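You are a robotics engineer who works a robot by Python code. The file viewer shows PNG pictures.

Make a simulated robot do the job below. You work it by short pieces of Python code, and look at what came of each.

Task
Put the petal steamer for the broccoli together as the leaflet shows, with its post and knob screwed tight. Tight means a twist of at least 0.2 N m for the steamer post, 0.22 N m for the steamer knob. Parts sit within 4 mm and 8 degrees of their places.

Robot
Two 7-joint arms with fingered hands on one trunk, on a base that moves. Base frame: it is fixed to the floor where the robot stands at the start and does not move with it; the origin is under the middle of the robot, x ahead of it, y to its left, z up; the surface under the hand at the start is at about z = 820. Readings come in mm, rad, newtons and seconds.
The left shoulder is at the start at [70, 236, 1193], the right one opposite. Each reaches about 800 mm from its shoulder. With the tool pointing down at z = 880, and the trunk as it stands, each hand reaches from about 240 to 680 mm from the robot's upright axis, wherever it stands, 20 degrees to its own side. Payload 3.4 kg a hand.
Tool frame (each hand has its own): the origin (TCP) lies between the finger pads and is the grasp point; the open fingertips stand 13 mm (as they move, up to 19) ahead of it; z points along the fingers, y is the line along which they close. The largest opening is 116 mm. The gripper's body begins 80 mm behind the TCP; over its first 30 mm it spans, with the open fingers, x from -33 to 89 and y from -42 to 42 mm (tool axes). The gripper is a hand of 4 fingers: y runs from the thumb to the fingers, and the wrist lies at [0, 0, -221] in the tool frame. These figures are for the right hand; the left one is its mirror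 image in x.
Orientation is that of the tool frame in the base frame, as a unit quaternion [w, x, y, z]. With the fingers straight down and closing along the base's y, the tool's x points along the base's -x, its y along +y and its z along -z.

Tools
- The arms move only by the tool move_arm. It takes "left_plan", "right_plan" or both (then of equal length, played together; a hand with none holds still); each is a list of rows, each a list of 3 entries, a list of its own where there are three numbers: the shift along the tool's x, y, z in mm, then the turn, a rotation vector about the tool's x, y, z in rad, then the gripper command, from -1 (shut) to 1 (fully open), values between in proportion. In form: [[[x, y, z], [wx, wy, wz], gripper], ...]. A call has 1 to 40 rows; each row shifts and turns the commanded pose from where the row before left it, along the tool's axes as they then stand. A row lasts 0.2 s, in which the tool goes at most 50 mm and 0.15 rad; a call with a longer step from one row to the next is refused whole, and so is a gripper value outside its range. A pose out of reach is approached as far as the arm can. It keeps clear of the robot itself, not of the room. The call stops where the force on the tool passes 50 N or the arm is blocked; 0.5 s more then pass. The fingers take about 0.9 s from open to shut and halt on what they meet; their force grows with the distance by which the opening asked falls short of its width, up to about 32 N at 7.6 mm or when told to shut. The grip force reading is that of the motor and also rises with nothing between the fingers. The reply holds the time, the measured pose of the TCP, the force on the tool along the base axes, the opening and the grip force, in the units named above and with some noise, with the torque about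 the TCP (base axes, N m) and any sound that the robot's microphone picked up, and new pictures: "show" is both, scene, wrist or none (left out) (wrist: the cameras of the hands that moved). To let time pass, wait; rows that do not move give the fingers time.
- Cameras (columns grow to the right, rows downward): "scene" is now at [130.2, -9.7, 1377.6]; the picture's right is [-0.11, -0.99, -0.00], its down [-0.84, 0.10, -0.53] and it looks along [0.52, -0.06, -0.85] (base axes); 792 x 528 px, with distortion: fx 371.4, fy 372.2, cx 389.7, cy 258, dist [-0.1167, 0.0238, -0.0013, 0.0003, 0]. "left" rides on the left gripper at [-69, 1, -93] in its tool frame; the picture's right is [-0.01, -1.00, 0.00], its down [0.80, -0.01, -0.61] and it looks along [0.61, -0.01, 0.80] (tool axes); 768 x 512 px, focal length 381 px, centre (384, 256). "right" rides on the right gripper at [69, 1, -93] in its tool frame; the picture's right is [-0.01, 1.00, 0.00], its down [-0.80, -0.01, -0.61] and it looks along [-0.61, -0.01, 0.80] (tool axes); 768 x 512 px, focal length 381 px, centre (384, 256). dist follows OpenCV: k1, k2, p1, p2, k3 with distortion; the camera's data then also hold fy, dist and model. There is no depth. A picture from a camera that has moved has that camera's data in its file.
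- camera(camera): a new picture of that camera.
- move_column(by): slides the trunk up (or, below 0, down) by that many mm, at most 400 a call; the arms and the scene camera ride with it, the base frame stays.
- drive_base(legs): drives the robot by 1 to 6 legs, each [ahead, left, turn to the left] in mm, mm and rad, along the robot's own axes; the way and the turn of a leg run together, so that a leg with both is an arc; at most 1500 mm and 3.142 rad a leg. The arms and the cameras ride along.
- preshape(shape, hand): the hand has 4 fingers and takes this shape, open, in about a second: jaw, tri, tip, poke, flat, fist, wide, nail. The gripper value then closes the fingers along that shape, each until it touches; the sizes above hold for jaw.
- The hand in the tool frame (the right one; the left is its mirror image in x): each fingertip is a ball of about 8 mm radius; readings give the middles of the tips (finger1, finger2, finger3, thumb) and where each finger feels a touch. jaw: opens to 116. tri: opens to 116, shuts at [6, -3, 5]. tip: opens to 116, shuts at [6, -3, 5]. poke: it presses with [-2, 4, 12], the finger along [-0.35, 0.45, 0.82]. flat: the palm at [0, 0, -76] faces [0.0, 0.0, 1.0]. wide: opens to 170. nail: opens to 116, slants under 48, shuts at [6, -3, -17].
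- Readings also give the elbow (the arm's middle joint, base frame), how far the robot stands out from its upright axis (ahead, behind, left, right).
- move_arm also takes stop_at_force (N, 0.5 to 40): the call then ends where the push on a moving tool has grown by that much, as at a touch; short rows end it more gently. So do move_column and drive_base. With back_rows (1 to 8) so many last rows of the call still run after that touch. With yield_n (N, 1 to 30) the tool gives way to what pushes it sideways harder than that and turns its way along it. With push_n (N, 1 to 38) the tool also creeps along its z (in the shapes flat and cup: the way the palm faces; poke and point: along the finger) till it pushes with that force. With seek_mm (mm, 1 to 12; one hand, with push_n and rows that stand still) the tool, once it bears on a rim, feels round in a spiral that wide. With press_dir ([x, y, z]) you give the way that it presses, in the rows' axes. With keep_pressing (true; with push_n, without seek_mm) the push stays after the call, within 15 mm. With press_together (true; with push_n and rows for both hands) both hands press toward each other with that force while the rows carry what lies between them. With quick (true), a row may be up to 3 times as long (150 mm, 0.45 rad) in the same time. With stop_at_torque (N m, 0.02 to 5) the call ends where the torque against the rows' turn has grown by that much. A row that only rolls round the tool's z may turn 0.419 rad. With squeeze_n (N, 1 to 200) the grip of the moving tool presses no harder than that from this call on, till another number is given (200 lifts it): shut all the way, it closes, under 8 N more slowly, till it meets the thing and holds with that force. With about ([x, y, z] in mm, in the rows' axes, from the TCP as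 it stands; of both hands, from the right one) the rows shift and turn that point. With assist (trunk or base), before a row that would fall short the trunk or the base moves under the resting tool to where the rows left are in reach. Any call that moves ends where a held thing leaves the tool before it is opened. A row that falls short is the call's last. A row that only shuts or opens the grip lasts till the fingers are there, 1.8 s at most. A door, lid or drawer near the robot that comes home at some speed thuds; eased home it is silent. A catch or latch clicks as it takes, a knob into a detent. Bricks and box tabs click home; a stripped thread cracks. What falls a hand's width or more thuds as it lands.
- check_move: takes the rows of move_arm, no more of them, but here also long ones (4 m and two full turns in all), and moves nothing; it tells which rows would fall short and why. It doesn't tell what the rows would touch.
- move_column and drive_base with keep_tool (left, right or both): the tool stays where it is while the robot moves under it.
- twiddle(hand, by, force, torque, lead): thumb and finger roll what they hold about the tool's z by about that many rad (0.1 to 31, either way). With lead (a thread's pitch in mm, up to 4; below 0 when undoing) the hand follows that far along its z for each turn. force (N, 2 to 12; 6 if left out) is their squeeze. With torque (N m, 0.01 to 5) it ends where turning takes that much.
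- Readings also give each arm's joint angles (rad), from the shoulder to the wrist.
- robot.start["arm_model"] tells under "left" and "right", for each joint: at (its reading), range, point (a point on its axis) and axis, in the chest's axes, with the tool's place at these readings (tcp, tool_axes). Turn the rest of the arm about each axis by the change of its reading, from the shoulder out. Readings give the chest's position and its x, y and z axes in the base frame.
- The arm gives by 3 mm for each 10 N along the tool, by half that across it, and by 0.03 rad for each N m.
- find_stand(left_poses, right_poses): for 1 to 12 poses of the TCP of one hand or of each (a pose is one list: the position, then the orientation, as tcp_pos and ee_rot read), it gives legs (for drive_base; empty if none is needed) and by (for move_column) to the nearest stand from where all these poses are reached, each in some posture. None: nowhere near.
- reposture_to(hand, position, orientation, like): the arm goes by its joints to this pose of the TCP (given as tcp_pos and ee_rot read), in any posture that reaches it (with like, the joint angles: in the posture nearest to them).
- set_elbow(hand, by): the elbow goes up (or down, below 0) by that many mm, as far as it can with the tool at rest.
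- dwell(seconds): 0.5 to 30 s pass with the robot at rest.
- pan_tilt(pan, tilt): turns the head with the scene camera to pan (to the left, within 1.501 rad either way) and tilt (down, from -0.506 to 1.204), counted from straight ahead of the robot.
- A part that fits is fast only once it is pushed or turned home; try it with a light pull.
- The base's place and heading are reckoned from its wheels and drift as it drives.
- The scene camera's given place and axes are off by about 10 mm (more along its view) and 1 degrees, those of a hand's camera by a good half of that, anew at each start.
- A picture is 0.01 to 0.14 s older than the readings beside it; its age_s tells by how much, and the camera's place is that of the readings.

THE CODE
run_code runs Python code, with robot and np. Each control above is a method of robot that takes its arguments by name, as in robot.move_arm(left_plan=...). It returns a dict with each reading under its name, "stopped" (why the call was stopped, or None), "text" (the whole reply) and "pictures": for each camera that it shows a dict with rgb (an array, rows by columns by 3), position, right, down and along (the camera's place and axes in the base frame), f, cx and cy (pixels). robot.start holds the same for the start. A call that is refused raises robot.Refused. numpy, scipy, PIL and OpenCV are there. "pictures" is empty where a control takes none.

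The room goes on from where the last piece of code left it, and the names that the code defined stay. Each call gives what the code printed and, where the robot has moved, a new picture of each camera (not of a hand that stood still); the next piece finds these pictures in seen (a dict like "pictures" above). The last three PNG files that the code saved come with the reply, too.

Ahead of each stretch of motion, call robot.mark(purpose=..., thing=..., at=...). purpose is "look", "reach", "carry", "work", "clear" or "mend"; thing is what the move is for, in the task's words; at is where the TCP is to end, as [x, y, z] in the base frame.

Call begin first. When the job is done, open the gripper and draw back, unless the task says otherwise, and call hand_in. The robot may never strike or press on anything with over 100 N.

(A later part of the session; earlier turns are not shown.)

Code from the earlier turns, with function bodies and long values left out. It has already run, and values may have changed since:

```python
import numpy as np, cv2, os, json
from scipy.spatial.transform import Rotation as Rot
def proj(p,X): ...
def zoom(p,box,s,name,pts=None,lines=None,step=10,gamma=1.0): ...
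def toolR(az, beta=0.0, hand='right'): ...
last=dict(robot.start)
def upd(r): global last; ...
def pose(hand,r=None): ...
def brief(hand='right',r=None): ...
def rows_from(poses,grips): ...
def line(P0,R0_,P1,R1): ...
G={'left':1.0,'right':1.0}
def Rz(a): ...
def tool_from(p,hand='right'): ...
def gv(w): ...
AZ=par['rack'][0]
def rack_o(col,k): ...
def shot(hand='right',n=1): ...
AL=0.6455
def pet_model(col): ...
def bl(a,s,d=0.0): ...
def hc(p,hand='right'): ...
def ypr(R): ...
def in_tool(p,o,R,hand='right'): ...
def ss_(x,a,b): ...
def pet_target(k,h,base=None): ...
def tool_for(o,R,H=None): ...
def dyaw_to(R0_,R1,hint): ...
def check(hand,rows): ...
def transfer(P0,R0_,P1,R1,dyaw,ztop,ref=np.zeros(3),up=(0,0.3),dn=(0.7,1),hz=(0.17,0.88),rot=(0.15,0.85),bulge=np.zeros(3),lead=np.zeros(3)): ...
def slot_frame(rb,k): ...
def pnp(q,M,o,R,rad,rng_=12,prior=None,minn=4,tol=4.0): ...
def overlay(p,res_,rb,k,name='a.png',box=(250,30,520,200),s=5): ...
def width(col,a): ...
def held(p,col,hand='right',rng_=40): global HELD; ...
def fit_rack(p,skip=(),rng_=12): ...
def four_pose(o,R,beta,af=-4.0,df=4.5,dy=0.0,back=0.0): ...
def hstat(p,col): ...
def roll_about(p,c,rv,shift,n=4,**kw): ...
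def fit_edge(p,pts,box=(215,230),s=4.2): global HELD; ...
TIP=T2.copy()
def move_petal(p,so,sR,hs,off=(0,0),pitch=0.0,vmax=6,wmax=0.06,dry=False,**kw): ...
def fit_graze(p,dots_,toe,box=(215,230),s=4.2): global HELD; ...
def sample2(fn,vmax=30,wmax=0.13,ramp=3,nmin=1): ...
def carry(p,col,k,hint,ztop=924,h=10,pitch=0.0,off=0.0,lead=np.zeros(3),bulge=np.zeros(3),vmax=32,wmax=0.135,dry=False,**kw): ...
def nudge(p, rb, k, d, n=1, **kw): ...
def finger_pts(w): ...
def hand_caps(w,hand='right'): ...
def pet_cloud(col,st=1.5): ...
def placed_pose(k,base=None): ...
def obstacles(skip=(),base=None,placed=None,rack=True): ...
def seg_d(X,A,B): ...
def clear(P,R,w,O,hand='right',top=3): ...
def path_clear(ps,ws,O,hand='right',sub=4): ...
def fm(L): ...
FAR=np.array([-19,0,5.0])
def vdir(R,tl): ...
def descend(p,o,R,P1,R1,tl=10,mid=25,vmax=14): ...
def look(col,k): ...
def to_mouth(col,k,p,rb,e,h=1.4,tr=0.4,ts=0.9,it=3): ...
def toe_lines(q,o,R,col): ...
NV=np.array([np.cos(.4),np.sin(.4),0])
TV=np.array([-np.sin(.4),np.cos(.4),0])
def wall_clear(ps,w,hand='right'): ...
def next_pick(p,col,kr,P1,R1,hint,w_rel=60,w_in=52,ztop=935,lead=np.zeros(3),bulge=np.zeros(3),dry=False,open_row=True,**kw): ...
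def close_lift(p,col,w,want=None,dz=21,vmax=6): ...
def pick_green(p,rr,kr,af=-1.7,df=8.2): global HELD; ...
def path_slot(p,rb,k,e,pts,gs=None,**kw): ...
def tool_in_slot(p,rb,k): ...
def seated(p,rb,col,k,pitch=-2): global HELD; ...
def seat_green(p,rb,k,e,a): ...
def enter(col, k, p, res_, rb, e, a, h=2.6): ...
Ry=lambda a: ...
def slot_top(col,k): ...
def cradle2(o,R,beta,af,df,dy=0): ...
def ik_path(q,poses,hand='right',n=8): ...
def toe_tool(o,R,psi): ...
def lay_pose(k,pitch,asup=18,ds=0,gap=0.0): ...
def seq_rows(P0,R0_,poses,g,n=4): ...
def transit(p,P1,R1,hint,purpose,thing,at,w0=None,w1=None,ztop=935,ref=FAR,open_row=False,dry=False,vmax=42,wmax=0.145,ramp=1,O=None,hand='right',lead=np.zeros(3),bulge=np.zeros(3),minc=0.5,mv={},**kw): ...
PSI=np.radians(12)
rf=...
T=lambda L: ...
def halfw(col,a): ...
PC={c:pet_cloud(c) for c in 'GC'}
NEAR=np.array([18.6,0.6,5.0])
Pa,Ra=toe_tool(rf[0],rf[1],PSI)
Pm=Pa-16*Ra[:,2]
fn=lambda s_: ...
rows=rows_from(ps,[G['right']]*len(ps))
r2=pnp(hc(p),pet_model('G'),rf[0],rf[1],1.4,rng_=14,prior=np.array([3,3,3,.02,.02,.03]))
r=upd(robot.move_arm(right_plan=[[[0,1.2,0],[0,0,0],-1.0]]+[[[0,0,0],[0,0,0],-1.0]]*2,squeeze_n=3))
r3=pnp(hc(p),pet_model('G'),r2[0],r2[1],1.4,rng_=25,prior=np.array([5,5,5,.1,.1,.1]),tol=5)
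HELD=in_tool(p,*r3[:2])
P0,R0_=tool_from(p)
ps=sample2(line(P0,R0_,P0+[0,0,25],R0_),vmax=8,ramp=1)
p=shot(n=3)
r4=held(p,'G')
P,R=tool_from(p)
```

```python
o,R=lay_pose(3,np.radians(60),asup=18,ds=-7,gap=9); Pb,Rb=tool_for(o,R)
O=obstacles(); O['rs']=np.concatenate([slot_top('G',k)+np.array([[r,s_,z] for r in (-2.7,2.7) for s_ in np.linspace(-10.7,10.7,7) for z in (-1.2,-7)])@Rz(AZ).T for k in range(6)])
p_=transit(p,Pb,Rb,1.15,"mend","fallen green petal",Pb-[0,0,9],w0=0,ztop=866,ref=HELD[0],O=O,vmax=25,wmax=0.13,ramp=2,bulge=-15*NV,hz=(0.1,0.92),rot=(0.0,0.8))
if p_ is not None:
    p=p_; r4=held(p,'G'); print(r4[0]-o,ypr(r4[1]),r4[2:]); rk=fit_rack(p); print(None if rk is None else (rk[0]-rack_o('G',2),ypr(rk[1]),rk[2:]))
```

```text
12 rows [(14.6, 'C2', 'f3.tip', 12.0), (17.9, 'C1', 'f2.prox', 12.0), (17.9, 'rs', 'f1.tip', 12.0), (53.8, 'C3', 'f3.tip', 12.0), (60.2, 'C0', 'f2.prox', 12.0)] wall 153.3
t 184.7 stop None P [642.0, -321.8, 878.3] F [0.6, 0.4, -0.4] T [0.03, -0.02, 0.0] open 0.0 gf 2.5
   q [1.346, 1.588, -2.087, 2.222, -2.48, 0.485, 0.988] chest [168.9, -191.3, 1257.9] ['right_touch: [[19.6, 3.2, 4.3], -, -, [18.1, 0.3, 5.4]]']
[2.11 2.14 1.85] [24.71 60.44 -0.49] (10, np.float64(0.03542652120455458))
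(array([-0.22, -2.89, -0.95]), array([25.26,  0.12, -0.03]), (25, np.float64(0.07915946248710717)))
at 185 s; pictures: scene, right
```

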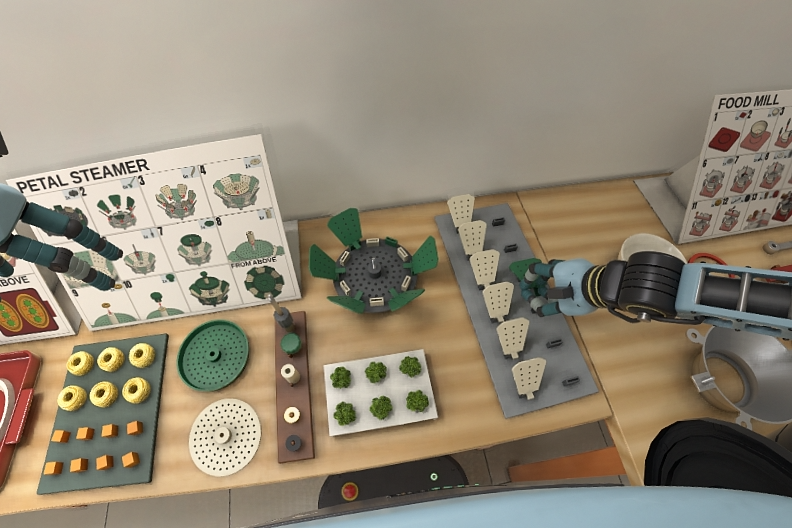

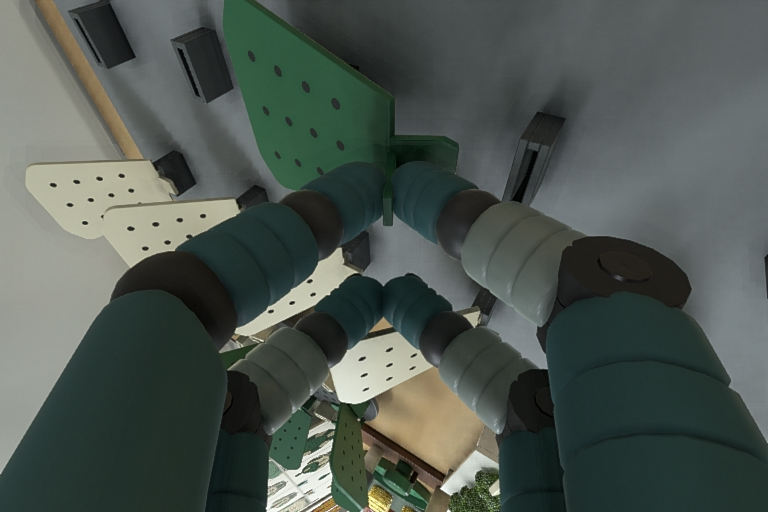

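```python
q=hc(p); off=rk[0]-rack_o('G',2); L=[]
for k in (2,3,4,5):
    c=slot_top('G',k)+off+np.array([[-3.9,-11.9,0],[3.9,-11.9,0],[3.9,11.9,0],[-3.9,11.9,0],[-3.9,-11.9,0]])@Rz(AZ).T; L.append(proj(q,c))
    L.append(proj(q,np.array([c[0],c[0]-[0,0,15.6],c[1]-[0,0,15.6],c[1]])))
zoom(p,(60,0,600,240),3,'a.png',lines=L,gamma=0.55,step=20)
```

```text
at 185 s; pictures: a.png
```

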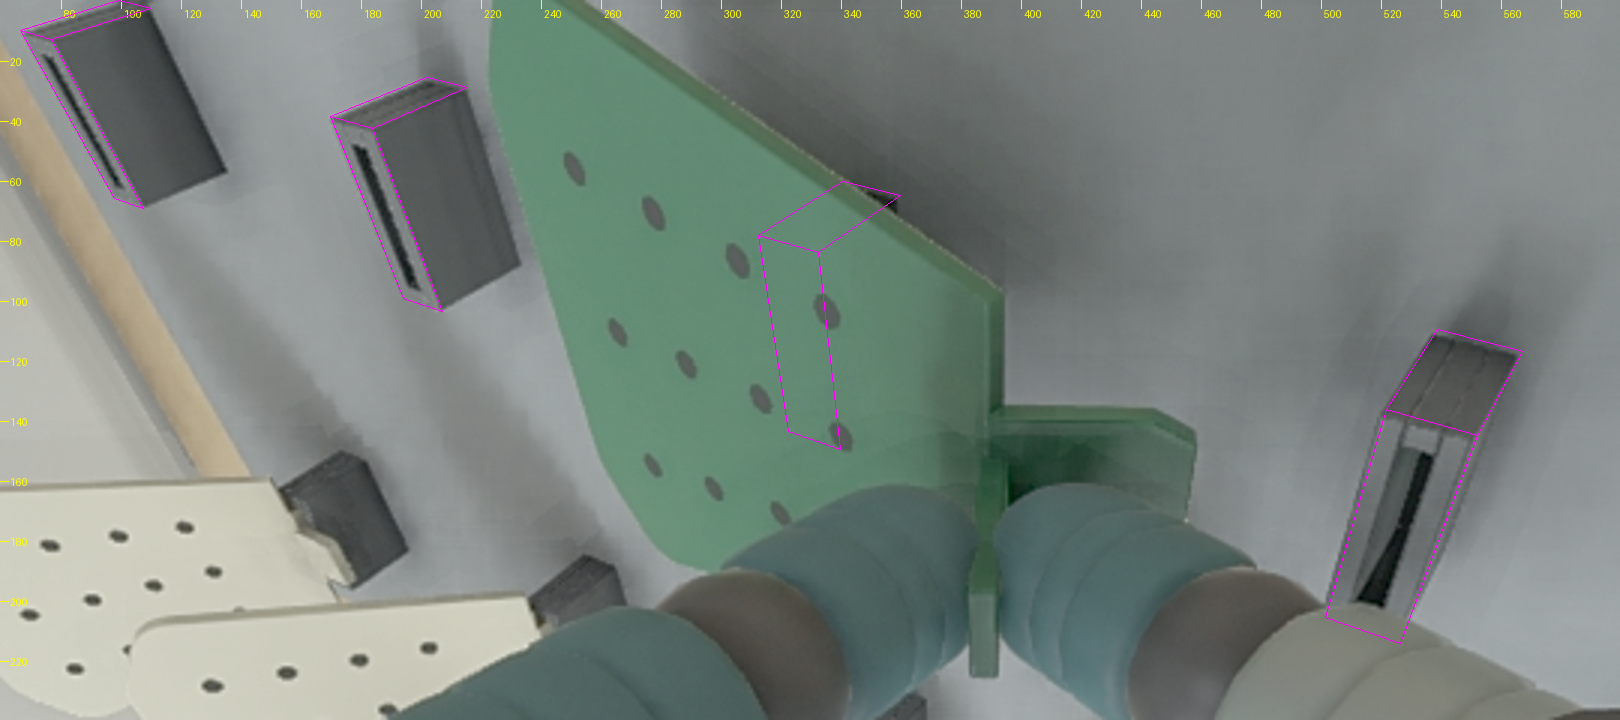

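```python
def lay_err(p):
    r4=held(p,'G'); rk=fit_rack(p); off=rk[0]-rack_o('G',2)
    E=Rz(AZ).T@(r4[0]+r4[1]@bl(18,0,2.4)-slot_top('G',3)-off); print('a=18 point rel. socket top centre',E,ypr(r4[1]),r4[2],rk[2]); return r4,off,E
o,R=lay_pose(3,np.radians(57),asup=18,ds=-7,gap=1.0); Pb,Rb=tool_for(o+off,R); print(fm(clear(Pb-off,Rb,12,O)))
P0,R0_=tool_from(p); ps=sample2(line(P0,R0_,Pb,Rb),vmax=5,wmax=0.03,ramp=1)
upd(robot.move_arm(right_plan=rows_from(ps,[-1.0]*len(ps)))); brief(); shot(); p=shot(n=3); r4,off,E=lay_err(p)
```

```text
[(3.4, 'rs', 'f1.tip'), (15.4, 'C2', 'f3.tip'), (20.4, 'C1', 'f2.prox')]
t 186.0 stop None P [638.8, -326.4, 864.8] F [-0.2, 0.2, -0.7] T [0.01, 0.0, 0.0] open 0.0 gf 2.8
   q [1.304, 1.592, -2.136, 2.203, -2.765, 0.396, 1.208] chest [168.9, -191.3, 1257.9] ['right_touch: [[18.7, 3.4, 5.3], -, -, [18.0, 0.9, 4.5]]']
a=18 point rel. socket top centre [-3.82 -7.26  1.08] [25.27 56.45  0.38] 10 28
at 186 s; pictures: scene, right
```

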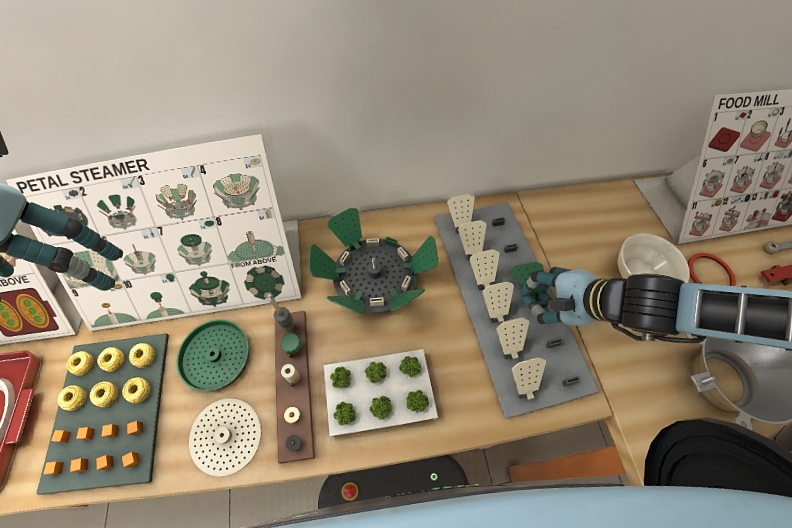

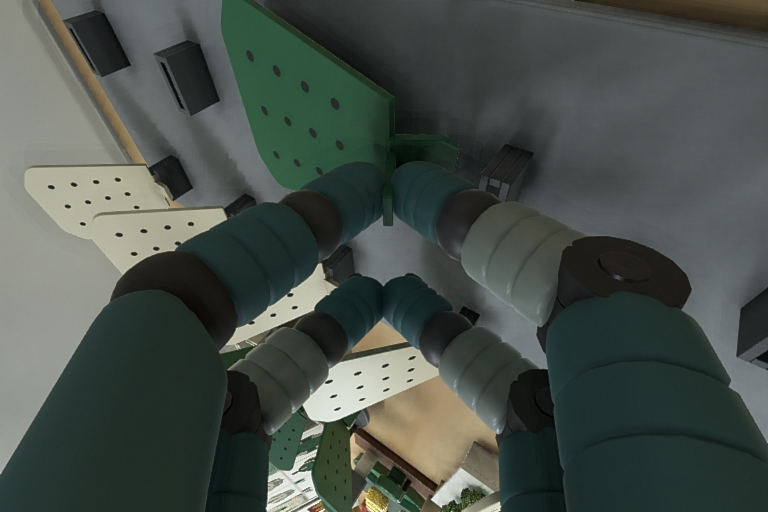

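```python
G['right']=gv(13)
upd(robot.move_arm(right_plan=[[[0,0,0],[0,0,0],gv(w)] for w in (4,8.5,13)])); brief(); shot(); p=shot(n=3)
o,R=lay_pose(3,np.radians(48),asup=18,ds=-7); HELD=in_tool(p,o+off,R); r4,off,E=lay_err(p)
print('tab tip over plate',(r4[0]+r4[1]@TIP)[2]-(slot_top('G',3)[2]+off[2]-15.6))
```

```text
t 187.7 stop None P [638.7, -326.4, 864.8] F [-0.2, -0.3, 0.5] T [0.0, -0.03, 0.02] open 13.0 gf 0.0
   q [1.304, 1.592, -2.136, 2.203, -2.765, 0.396, 1.208] chest [168.9, -191.3, 1257.9] []
a=18 point rel. socket top centre [-3.37 -7.02  0.69] [25.45 52.    0.4 ] 10 30
tab tip over plate 6.413807480392279
at 188 s; pictures: scene, right
```

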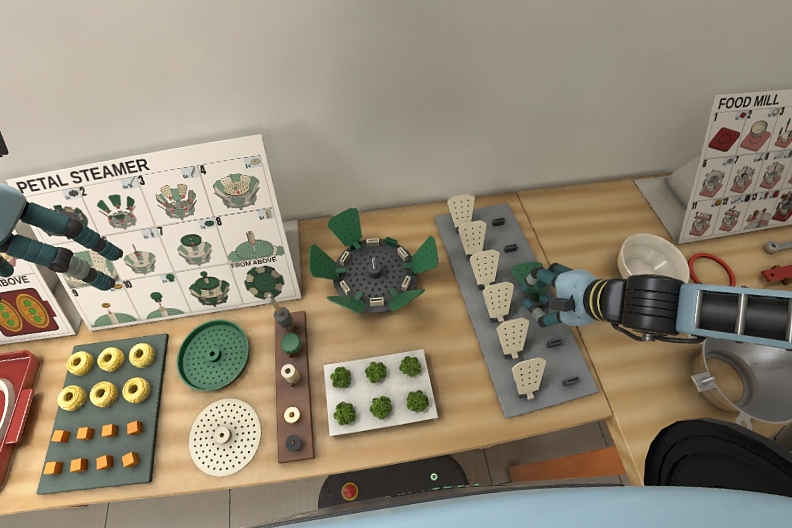

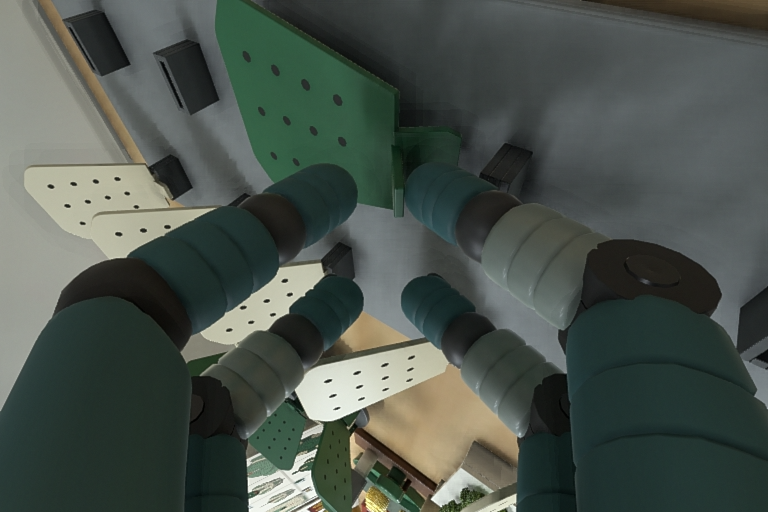

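```python
BETA=np.radians(13)
o2,R2=lay_pose(3,np.radians(47),asup=18,ds=-7); P1,R1=cradle2(o2,R2,BETA,7,6); Ph=P1-40*R1[:,2]
P0,R0_=tool_from(p); back=[(P0-d*R0_[:,2],R0_) for d in (0,3,7,13,24)]; Pq=back[-1][0]
fn=transfer(Pq,R0_,Ph,R1,dyaw_to(R0_,R1,-1.5),935,FAR,up=(0,0.35),dn=(0.7,1),hz=(0.1,0.85),rot=(0.1,0.85),lead=-10*NV-10*TV)
ps=back+sample2(fn,vmax=35,wmax=0.145,ramp=1)[1:]; n=len(ps)-1; ws=[13]*8+[56]*(n-8)
O2=dict(O); O2['lay']=o2+PC['G']@R2.T
rows=rows_from(ps,[gv(w) for w in ws]); print(n,fm(path_clear(ps[3:],ws[3:],O2)),wall_clear(ps,56)); t=check('right',rows); print(t)
print(fm(path_clear([(Ph,R1),(P1-20*R1[:,2],R1),(P1,R1)],56,O2,sub=8)))
```

```text
22 [(7.1, 'lay', 'f1.tip', 0.0), (7.4, 'C3', 'f2.mid', 19.0), (10.6, 'rs', 'f1.tip', 0.0), (17.4, 'C2', 'f1.tip', 19.0), (22.9, 'C1', 'f2.mid', 0.2)] 51.8
every row is in reach
right fingertips at the last pose, as now bent (base frame): [[664.0, -318.0, 891.0], [693.0, -304.0, 870.0], [705.0, -329.0, 871.0], [677.0, -342.0, 891.0]]
[(0.7, 'C3', 'f2.prox', 1.1), (0.8, 'lay', 'f2.tip', 1.5), (4.6, 'C2', 'f1.mid', 2.0), (10.7, 'rs', 'f2.tip', 1.5), (51.7, 'C4', 'f2.prox', 2.0)]
at 188 s; pictures: scene
```

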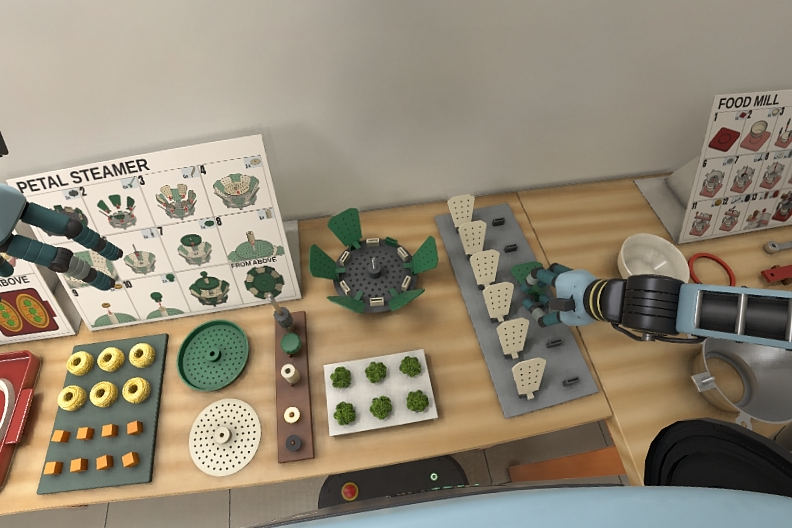

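```python
fn=transfer(Pq,R0_,Ph-4*TV,R1,dyaw_to(R0_,R1,-1.5),935,FAR,up=(0,0.35),dn=(0.7,1),hz=(0.1,0.85),rot=(0.1,0.85),lead=-10*NV-10*TV)
ps=back+sample2(fn,vmax=35,wmax=0.145,ramp=1)[1:]; n=len(ps)-1; ws=[13]*8+[56]*(n-8); rows=rows_from(ps,[gv(w) for w in ws])
robot.mark(purpose="mend",thing="fallen green petal",at=P1.round(1).tolist())
G['right']=gv(56); upd(robot.move_arm(right_plan=rows)); brief(); shot(); p=shot(n=3)
HELD=in_tool(p,o2,R2); r4=held(p,'G'); print(r4[0]-o2,ypr(r4[1]),r4[2:])
rk=fit_rack(p); print(None if rk is None else (rk[0]-rack_o('G',2),ypr(rk[1]),rk[2:]))
```

```text
t 192.6 stop None P [687.6, -326.3, 884.3] F [-1.1, 0.7, 0.2] T [-0.01, -0.01, 0.03] open 55.8 gf 0.0
   q [1.288, 0.721, -1.738, 1.082, -1.412, 1.724, 1.876] chest [168.8, -188.1, 1258.9] []
[-1.23 -1.14  0.16] [25.13 44.71  0.05] (12, np.float64(0.025138091999743074))
(array([-1.83, -1.19, -0.14]), array([25.29, -0.3 , -0.11]), (10, np.float64(0.05687687083421542)))
at 193 s; pictures: scene, right
```

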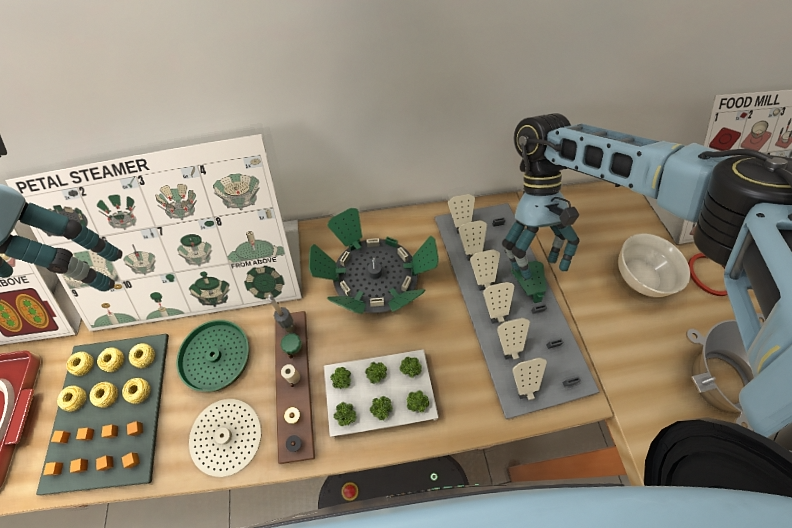

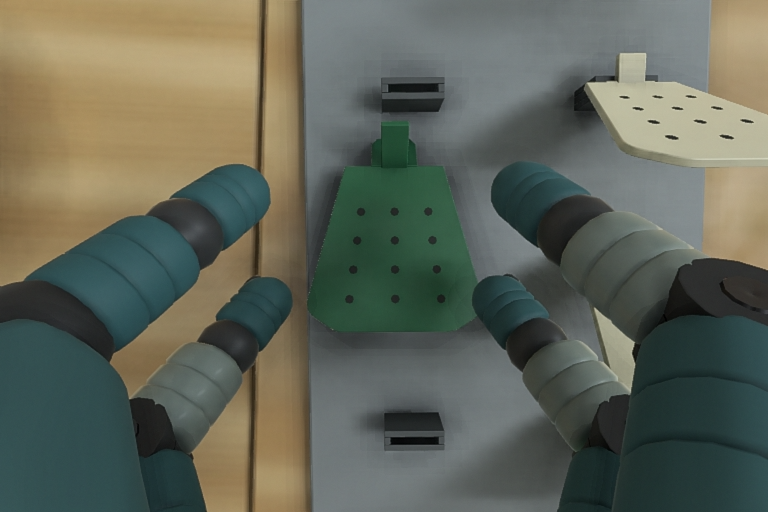

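```python
off=rk[0]-rack_o('G',2); Oo={k:v+off for k,v in O.items()}; Oo['lay']=r4[0]+PC['G']@r4[1].T
def edge_cloud(col):
    a_=np.arange(-17.4,45,0.25); h=halfw(col,a_)
    return np.array([bl(x,sg*y,d) for x,y in zip(a_,h) for sg in (1,-1) for d in (0,1.2,2.4)])
EC={c:edge_cloud(c) for c in 'GC'}
def far_gap(H,col,w):
    Y=H[0]+EC[col]@H[1].T; out=[]
    for cn,A,B,r in hand_caps(w):
        if cn in ('f2.tip','f3.tip'):
            d=seg_d(Y,A,B); i=d.argmin(); x=EC[col][i]; out.append((round(d[i]-r,2),round(x[0]*np.sin(AL)+x[2]*np.cos(AL),1),round(x[0],1)))
    return np.mean(out,axis=0).round(2)
Pc,Rc=four_pose(np.zeros(3),np.eye(3),np.radians(25.4),af=-2.2,df=8.4); print('G5 reference gap,a,r',far_gap((-Rc.T@Pc,Rc.T),'G',42.7))
for af,df in ((5,7),(6,7),(5,8)):
    Pc,Rc=cradle2(np.zeros(3),np.eye(3),BETA,af,df); print(af,df,[(w,far_gap((-Rc.T@Pc,Rc.T),'G',w)) for w in (46,47,48)])
P1,R1=cradle2(r4[0],r4[1],BETA,5,7,dy=0); P0,R0_=tool_from(p)
for tl in (0,8,15):
    v=Rot.from_rotvec(-np.radians(tl)*r4[1][:,1]).as_matrix()@(-R1[:,2])
    print(tl,v.round(2),fm(path_clear([(P0,R0_),(P1+22*v,R1),(P1,R1)],56,Oo,sub=8)[:3]))
```

```text
G5 reference gap,a,r [-0.07  1.4   2.7 ]
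5 7 [(46, array([-0.89,  8.9 ,  7.2 ])), (47, array([-0.45,  8.9 ,  7.2 ])), (48, array([-0.01,  8.9 ,  7.2 ]))]
6 7 [(46, array([-1.13,  9.9 ,  7.8 ])), (47, array([-0.7,  9.9,  7.8])), (48, array([-0.26,  9.9 ,  7.8 ]))]
5 8 [(46, array([-0.58,  9.6 ,  7.7 ])), (47, array([-0.15,  9.6 ,  7.7 ])), (48, array([0.28, 9.9 , 7.8 ]))]
0 [0.48 0.22 0.85] [(1.1, 'lay', 'f3.tip', 1.5), (3.3, 'C2', 'f1.mid', 2.0), (3.6, 'C3', 'f2.prox', 1.1)]
8 [0.36 0.17 0.92] [(1.5, 'lay', 'f3.tip', 1.6), (3.3, 'C2', 'f1.mid', 2.0), (4.6, 'C3', 'f2.prox', 2.0)]
15 [0.26 0.12 0.96] [(1.8, 'lay', 'f2.tip', 1.6), (3.3, 'C2', 'f1.mid', 2.0), (4.6, 'C3', 'f2.prox', 2.0)]
at 193 s; pictures: none, as the robot has not moved
```

```python
def farball(H=None):
    H=H or HELD; x=H[1].T@(np.array([-19,0.6,5.0])-H[0]); return np.array([x[0]*np.sin(AL)+x[2]*np.cos(AL),x[1],x[0]*np.cos(AL)-x[2]*np.sin(AL)])
def hs2(p,col,w=None):
    rr=held(p,col); e=np.degrees(Rot.from_matrix(HELD[1].T@toolR(0,0).T).as_rotvec())
    print('petal ypr',ypr(rr[1]),rr[2],round(rr[3],2),'| far ball',farball().round(1),'| tool rot',e.round(1),'| gap,a,r',far_gap(HELD,col,w or (G['right']+1)*58)); return rr
def approach(p,P1,R1,v,mid=22,vmax=12):
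    P0,R0_=tool_from(p); Pm=P1+v*mid
    fn=lambda s_:line(P0,R0_,Pm,R1)(s_*2) if s_<0.5 else (Pm+(P1-Pm)*(2*s_-1),R1)
    ps=sample2(fn,vmax=vmax,wmax=0.06,ramp=1); rows=rows_from(ps,[G['right']]*len(ps)); t=check('right',rows)
    if 'fall short' in t: raise RuntimeError(t)
    upd(robot.move_arm(right_plan=rows)); brief(); shot(); return shot(n=2)
FAR=np.array([-19,0.6,5.0])
P1,R1=cradle2(r4[0],r4[1],BETA,5.2,7)
p=approach(p,P1,R1,v); HELD=(R1.T@(r4[0]-P1),R1.T@r4[1]); r5=hs2(p,'G'); print(r5[0]-r4[0])
```

```text
t 194.1 stop None P [663.7, -331.4, 851.2] F [0.3, -0.6, -0.3] T [-0.03, 0.05, -0.02] open 55.8 gf 0.0
   q [1.23, 0.798, -1.749, 1.223, -1.449, 1.6, 1.95] chest [168.7, -188.2, 1258.9] []
petal ypr [24.96 44.94 -0.1 ] 12 0.04 | far ball [ 6.5 -0.3  6.8] | tool rot [  0.  -13.4  -0.2] | gap,a,r [ 3.11 11.    8.5 ]
[-0.17 -0.14 -1.09]
at 194 s; pictures: scene, right
```

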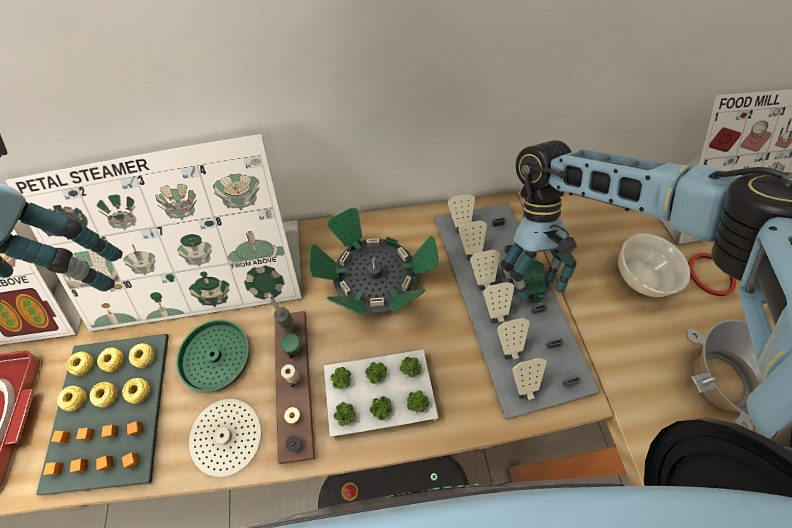

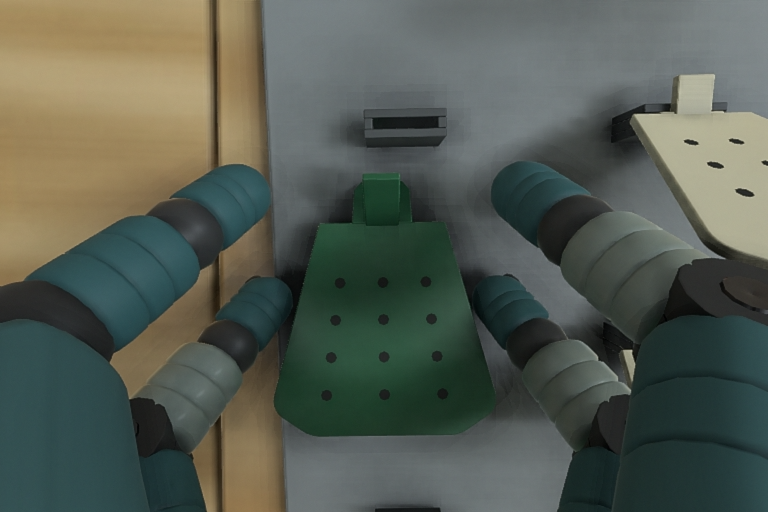

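```python
P0,R0_=tool_from(p); G['right']=gv(47); ps=sample2(line(P0,R0_,P0+[0,0,12],R0_),vmax=5,ramp=1)
upd(robot.move_arm(right_plan=[[[0,0,0],[0,0,0],G['right']]]*2+rows_from(ps,[G['right']]*len(ps)),squeeze_n=1)); brief(); shot(); p=shot(n=2); r6=hs2(p,'G'); print(r6[0]-r5[0])
```

```text
t 196.3 stop None P [664.1, -331.8, 862.4] F [-0.6, -0.1, -0.8] T [0.05, -0.03, 0.04] open 47.3 gf 0.1
   q [1.248, 0.82, -1.744, 1.264, -1.445, 1.618, 1.967] chest [168.7, -188.2, 1258.9] ['right_touch: [-, [-19.3, 25.8, 1.6], [-18.8, -25.3, 1.4], -]']
petal ypr [25.07 49.21 -0.01] 12 0.03 | far ball [ 6.5 -0.   7.7] | tool rot [ -0.  -17.9  -0.2] | gap,a,r [-0.6 10.5  8.2]
[-1.16  1.03 14.31]
at 196 s; pictures: scene, right
```

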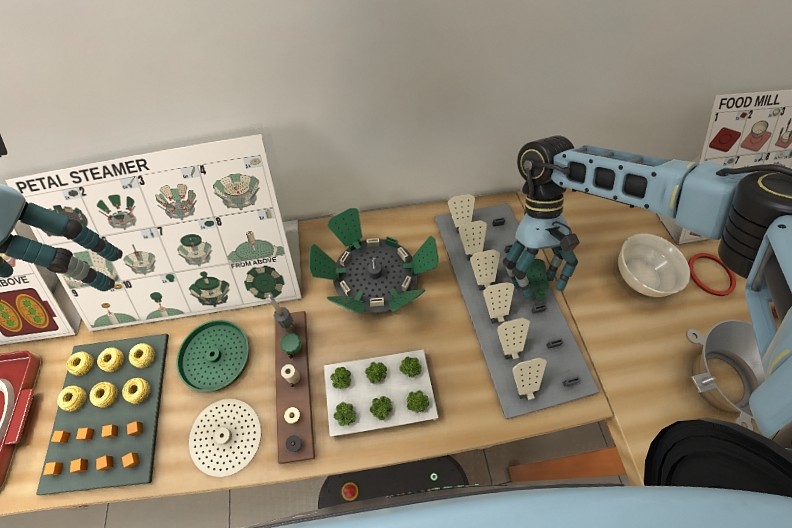

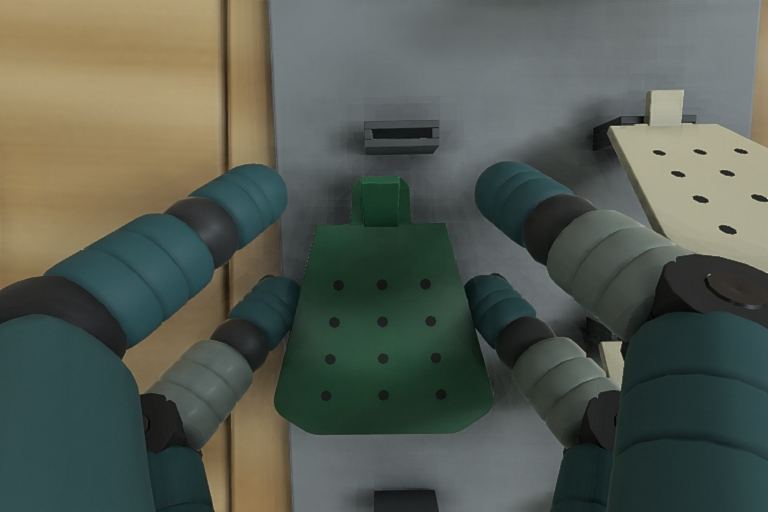

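```python
import time
for i in range(2):
    time.sleep(0.6); p=shot(n=2); r6=hs2(p,'G')
r=robot.camera(camera='right'); print(r.get('t'))
```

```text
petal ypr [25.09 49.21  0.  ] 12 0.03 | far ball [ 6.5 -0.   7.8] | tool rot [ -0.  -17.9  -0.2] | gap,a,r [-0.6 10.5  8.2]
petal ypr [25.15 49.19  0.07] 12 0.03 | far ball [ 6.5 -0.   7.7] | tool rot [ -0.1 -17.9  -0.2] | gap,a,r [-0.61 10.5   8.2 ]
None
at 196 s; pictures: none, as the robot has not moved
```

```python
P0,R0_=tool_from(p); C0=P0+R0_@FAR
Rt=Rz(AZ)@HELD[1].T; C1=C0+[0,0,46]-6*TV
rv=Rot.from_matrix(Rt@R0_.T).as_rotvec()
def fn(s_):
    R=Rot.from_rotvec(rv*ss_(s_,0.1,1.0)).as_matrix()@R0_; C=C0+(C1-C0)*np.sin(s_*np.pi/2); return C-R@FAR,R
ps=sample2(fn,vmax=12,wmax=0.1,ramp=2); Oo.pop('lay',None); rows=rows_from(ps,[G['right']]*len(ps))
print(len(rows),fm(path_clear(ps,47,Oo)),[round((P+R@(HELD[0]+HELD[1]@TIP))[2]) for P,R in ps]); t=check('right',rows); print(t)
if 'fall short' not in t:
    upd(robot.move_arm(right_plan=rows)); brief(); shot(); p=shot(n=2); r6=hs2(p,'G')
```

```text
12 [(6.6, 'C2', 'f1.mid', 0.0), (9.6, 'C3', 'f2.prox', 0.0), (11.3, 'rs', 'f2.tip', 0.0), (39.8, 'C1', 'f1.prox', 12.0), (60.9, 'C4', 'f2.prox', 0.0)] [842, 846, 853, 859, 861, 862, 862, 862, 862, 862, 862, 862, 861]
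every row is in reach
right fingertips at the last pose, as now bent (base frame): [[633.0, -319.0, 883.0], [666.0, -303.0, 894.0], [693.0, -361.0, 894.0], [661.0, -376.0, 883.0]]
t 199.4 stop None P [660.8, -339.8, 892.9] F [-0.3, 1.0, 1.0] T [0.0, -0.04, 0.01] open 47.2 gf 0.0
   q [1.203, 1.475, -1.737, 2.187, -2.185, 0.948, 2.443] chest [168.8, -191.8, 1258.3] ['right_touch: [-, [-19.5, 26.6, 0.0], [-19.5, -26.3, 0.5], -]']
petal ypr [24.97  0.02  0.09] 12 0.03 | far ball [ 6.3 -0.   8.1] | tool rot [ -0.  -17.6  -0.1] | gap,a,r [-0.44 10.6   8.3 ]
at 199 s; pictures: scene, right
```

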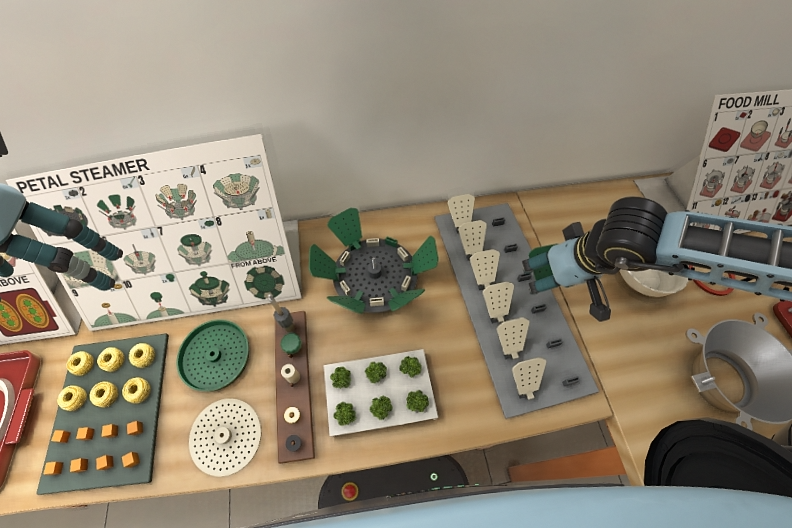

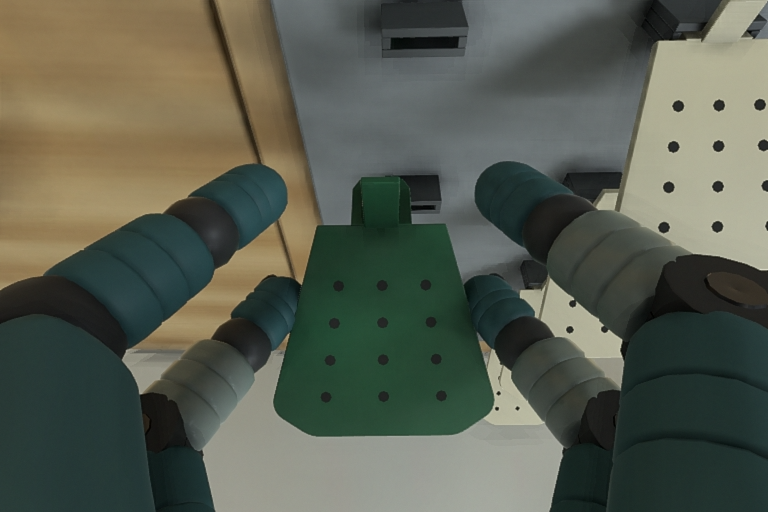

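```python
ps=carry(p,'G',0,-0.66,dry=True,vmax=28,wmax=0.14,ztop=928,h=7); print(fm(path_clear(ps,47,obstacles(),sub=2)),wall_clear(ps,47))
P,R=ps[-1]; o3,R3=pet_target(0,-17); P3,Rt3=tool_for(o3,R3); print(fm(clear(P3,Rt3,47,obstacles())))
C=P3+Rt3@FAR; Rr=Rot.from_rotvec(R3[:,1]*np.radians(9)).as_matrix()@Rt3; print(fm(clear(C-Rr@FAR,Rr,47,obstacles())),fm(clear(C-Rr@FAR,Rr,60,obstacles())))
print(check('right',rows_from(ps+[(C-Rr@FAR,Rr)],[G['right']]*40)))
for d in (-0.1,-0.2): print(check('right',rows_from(ps+[(C-Rr@FAR,Rz(d)@Rr)],[G['right']]*40))[:120])
```

```text
17 rows
every row is in reach
right fingertips at the last pose, as now bent (base frame): [[691.0, -16.0, 887.0], [726.0, -23.0, 898.0], [713.0, -85.0, 898.0], [678.0, -78.0, 887.0]]
[(20.3, 'sock', 'th.tip', 17.0), (22.1, 'P-2', 'th.tip', 17.0), (23.1, 'P2', 'f1.tip', 17.0), (27.2, 'C2', 'f1.mid', 0.0), (39.0, 'C1', 'f1.prox', 0.0)] 67.3
[(-3.4, 'sock', 'th.tip'), (11.8, 'P-2', 'th.tip'), (12.8, 'P2', 'f1.mid')]
[(2.3, 'sock', 'f1.tip'), (14.3, 'P-2', 'th.tip'), (15.3, 'P2', 'f1.tip')] [(2.2, 'sock', 'f1.tip'), (8.4, 'P-2', 'th.tip'), (9.4, 'P2', 'f1.tip')]
every row is in reach
right fingertips at the last pose, as now bent (base frame): [[690.0, -16.0, 869.0], [726.0, -23.0, 874.0], [713.0, -85.0, 874.0], [677.0, -78.0, 869.0]]
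every row is in reach
right fingertips at the last pose, as now bent (base frame): [[693.0, -15.0, 869.0], [729.0, -26.0
every row is in reach
right fingertips at the last pose, as now bent (base frame): [[697.0, -14.0, 869.0], [731.0, -29.0
at 199 s; pictures: scene
```

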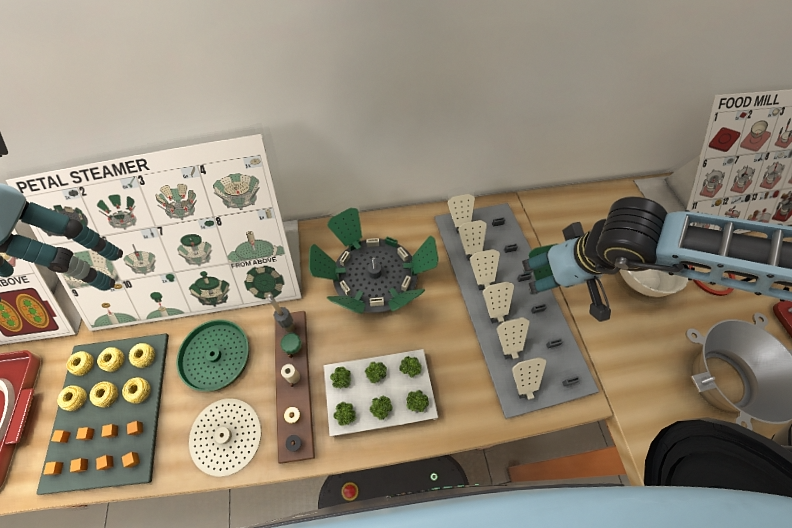

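```python
out=carry(p,'G',0,-0.66,vmax=28,wmax=0.14,ztop=928,h=7)
p,res_,rb,e,a=look('G',0); print(farball(),rb[0],ypr(rb[1])); overlay(p,res_,rb,0,box=(250,60,520,260))
```

```text
17 rows
t 204.0 stop None P [700.9, -48.7, 896.9] F [-0.7, -0.2, -0.2] T [0.01, 0.0, 0.01] open 47.1 gf 0.1
   q [0.824, 0.157, -0.981, 1.326, -2.71, 1.688, 3.016] chest [167.8, -187.2, 1260.9] ['right_touch: [-, [-19.0, 26.0, 0.3], [-19.0, -25.7, -0.3], -]']
tip-slot [0.76 0.67 8.83] ypr [-0.14  1.24 -0.84] pinch [-39.63   1.06 -17.31] n 12 8 rms 0.03 0.04
tip-slot [0.75 0.67 8.85] ypr [-0.17  1.22 -0.86] pinch [-39.63   1.06 -17.31] n 12 8 rms 0.03 0.04
[ 5.9  -0.23  8.14] [627.73 -34.86 842.12] [-12.65  -0.02   0.09]
at 204 s; pictures: scene, right, a.png
```

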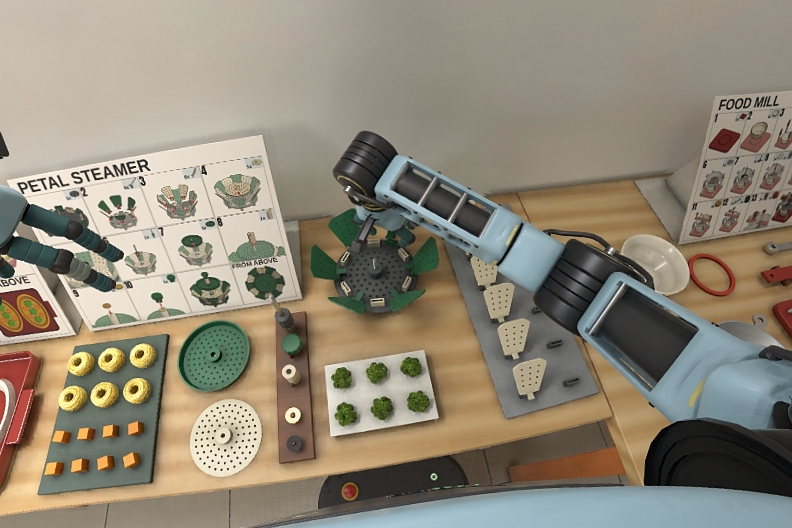

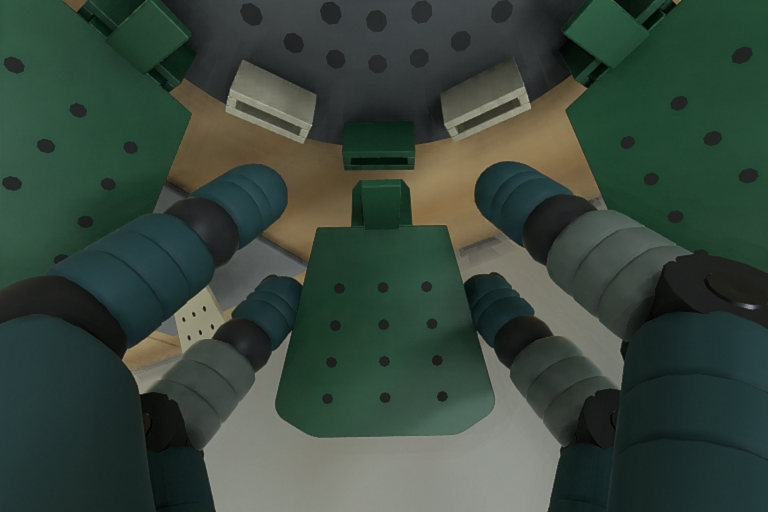

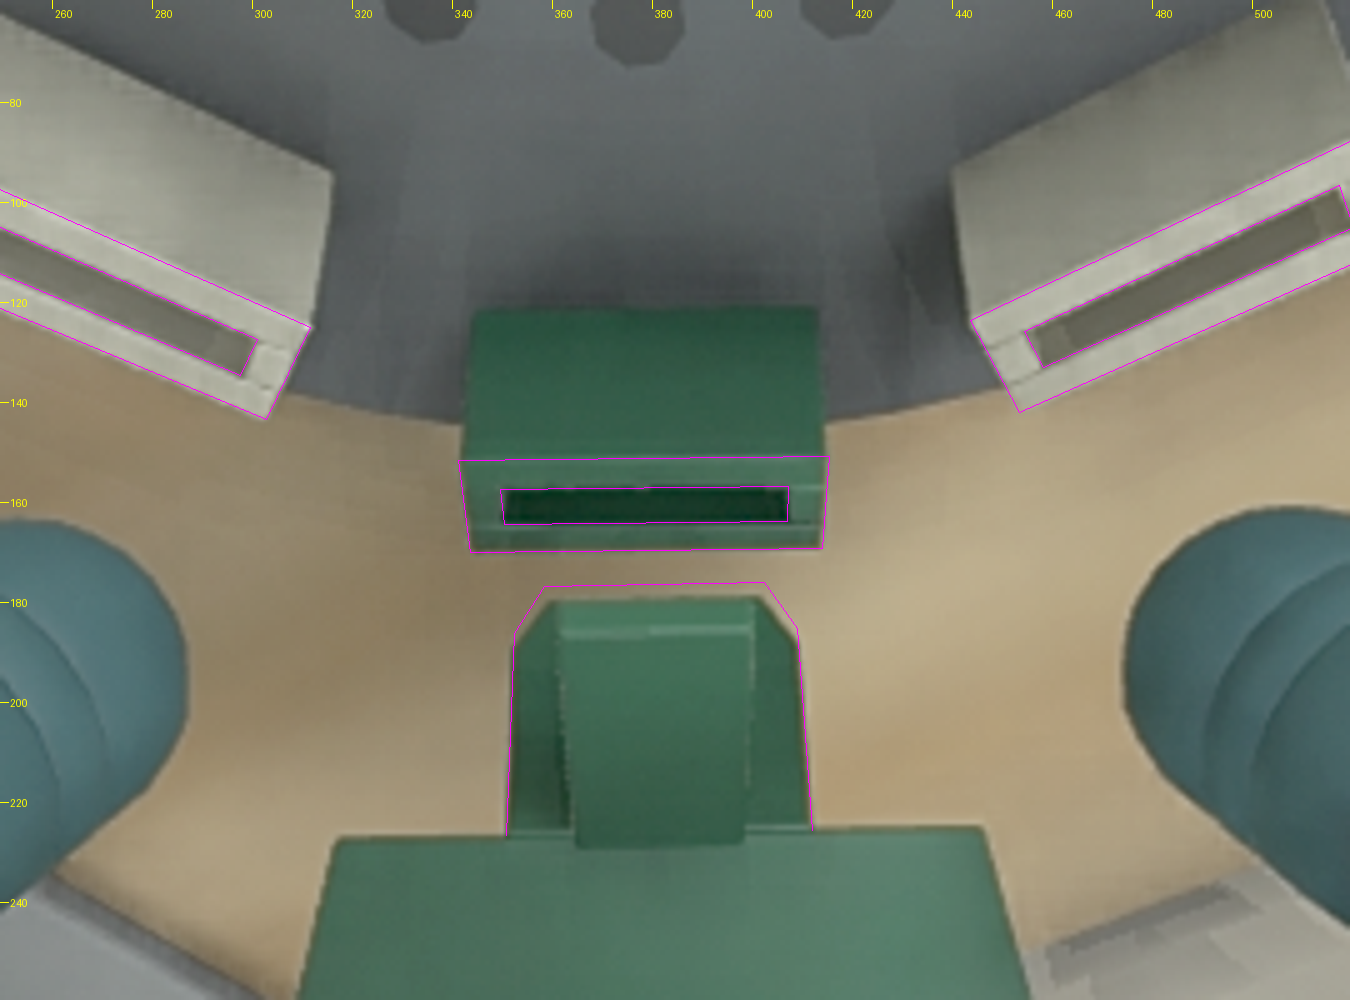

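```python
def tool_in_slot(p,rb,k):
    so,sR=slot_frame(rb,k); P,R=tool_from(p); return sR.T@(P+R@TREF-so)
TREF=HELD[0]+HELD[1]@TIP
p,res_,rb,e,a=enter('G',0,p,res_,rb,e,a); brief(); print(farball())
```

```text
tip-slot [-0.59 -0.05  3.26] ypr [0.3  1.46 0.07] pinch [-39.63   0.48 -17.59] n 12 10 rms 0.02 0.04
   cmd [-0.75 -0.67 -6.25] got [-1.04 -0.95 -5.97]
tip-slot [-0.23  0.23 -4.02] ypr [0.27 1.6  0.07] pinch [-39.72   0.47 -17.5 ] n 12 10 rms 0.02 0.03
   cmd [ 0.32  0.03 -6.46] got [ 0.46  0.29 -7.34] [[-25.8, -0.5, -12.6], [5.8, -0.6, 8.5]]
t 205.9 stop None P [700.2681556568594, -49.68097054158979, 884.0292990350803] F [0.2, -0.3, 0.0] T [-0.04, 0.0, 0.0] open 46.9 gf 0.1
   q [0.81, 0.154, -0.993, 1.302, -2.719, 1.655, 3.018] chest [167.8, -187.1, 1260.9] ['right_touch: [-, [-19.4, 25.9, 0.0], [-19.3, -26.1, -0.5], -]']
[ 5.77 -0.04  8.46]
at 206 s; pictures: scene, right
```

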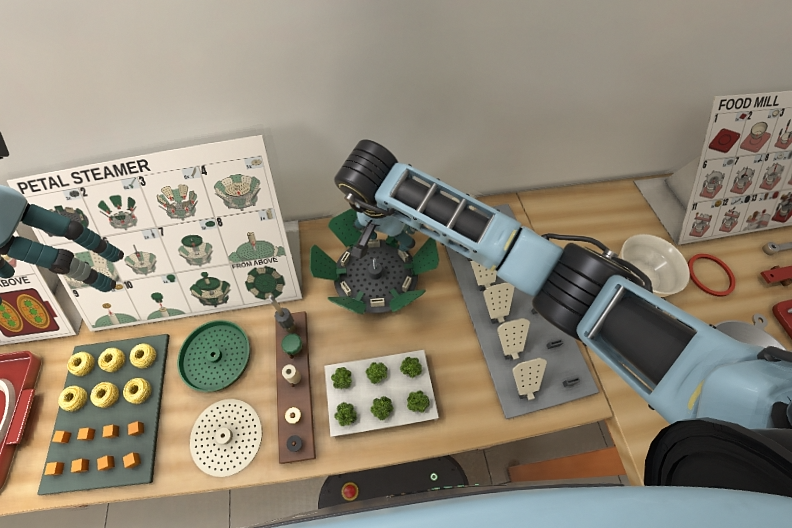

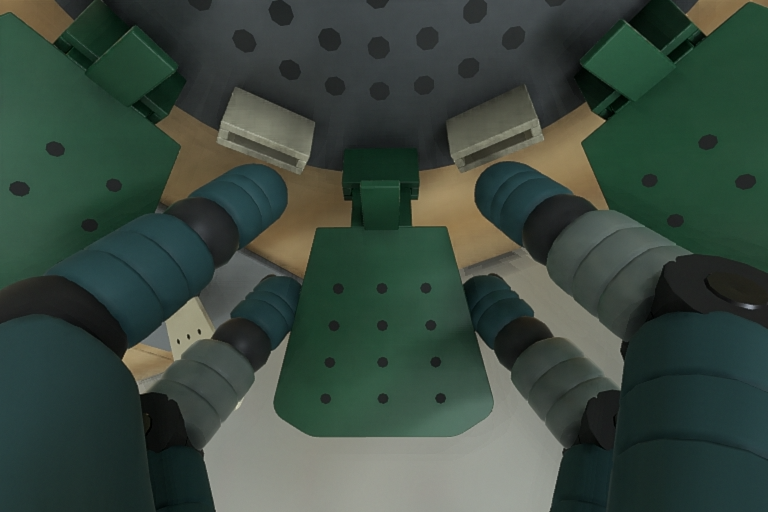

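```python
def lower_roll(p,rb,k,steps):
    # steps: (dr,ds,dz,roll deg) cumulative, about the far ball axis
    so,sR=slot_frame(rb,k); P0,R0_=tool_from(p); C0=P0+R0_@FAR; ps=[(P0,R0_)]
    for dr,ds,dz,ro in steps:
        R=Rot.from_rotvec(sR[:,1]*np.radians(ro)).as_matrix()@R0_; ps.append((C0+sR@np.array([dr,ds,dz])-R@FAR,R))
    rows=rows_from(ps,[G['right']]*len(ps)); t=check('right',rows)
    if 'fall short' in t: raise RuntimeError(t)
    upd(robot.move_arm(right_plan=rows)); brief()
robot.mark(purpose="work",thing="green petal",at=(pose('right')[0]-[0,0,10]).round(1).tolist())
lower_roll(p,rb,0,[(-1.2,0,-2,0),(-1.8,0,-5,1.5),(-1.8,0,-8,4),(-1.6,0,-11,7),(-1.6,0,-13.5,9)])
p,res_,rb,e,a=look('G',0); print(farball())
```

```text
t 207.3 stop None P [698.0, -49.7, 875.3] F [0.2, -0.4, 2.2] T [0.06, 0.01, 0.01] open 46.7 gf 0.0
   q [0.819, 0.138, -0.922, 1.206, -2.601, 1.639, 2.934] chest [167.8, -187.2, 1261.0] ['right_touch: [[23.1, 34.8, 15.4], [-18.6, 25.5, -1.2], [-18.9, -26.2, -0.6], [23.2, -33.6, 13.4]]']
tip-slot [ -0.44  -0.21 -15.64] ypr [ 0.1  -0.17  0.68] pinch [-36.68   0.27 -22.23] n 12 17 rms 0.03 0.04
[ 3.87 -0.14  8.6 ]
at 207 s; pictures: scene, right
```

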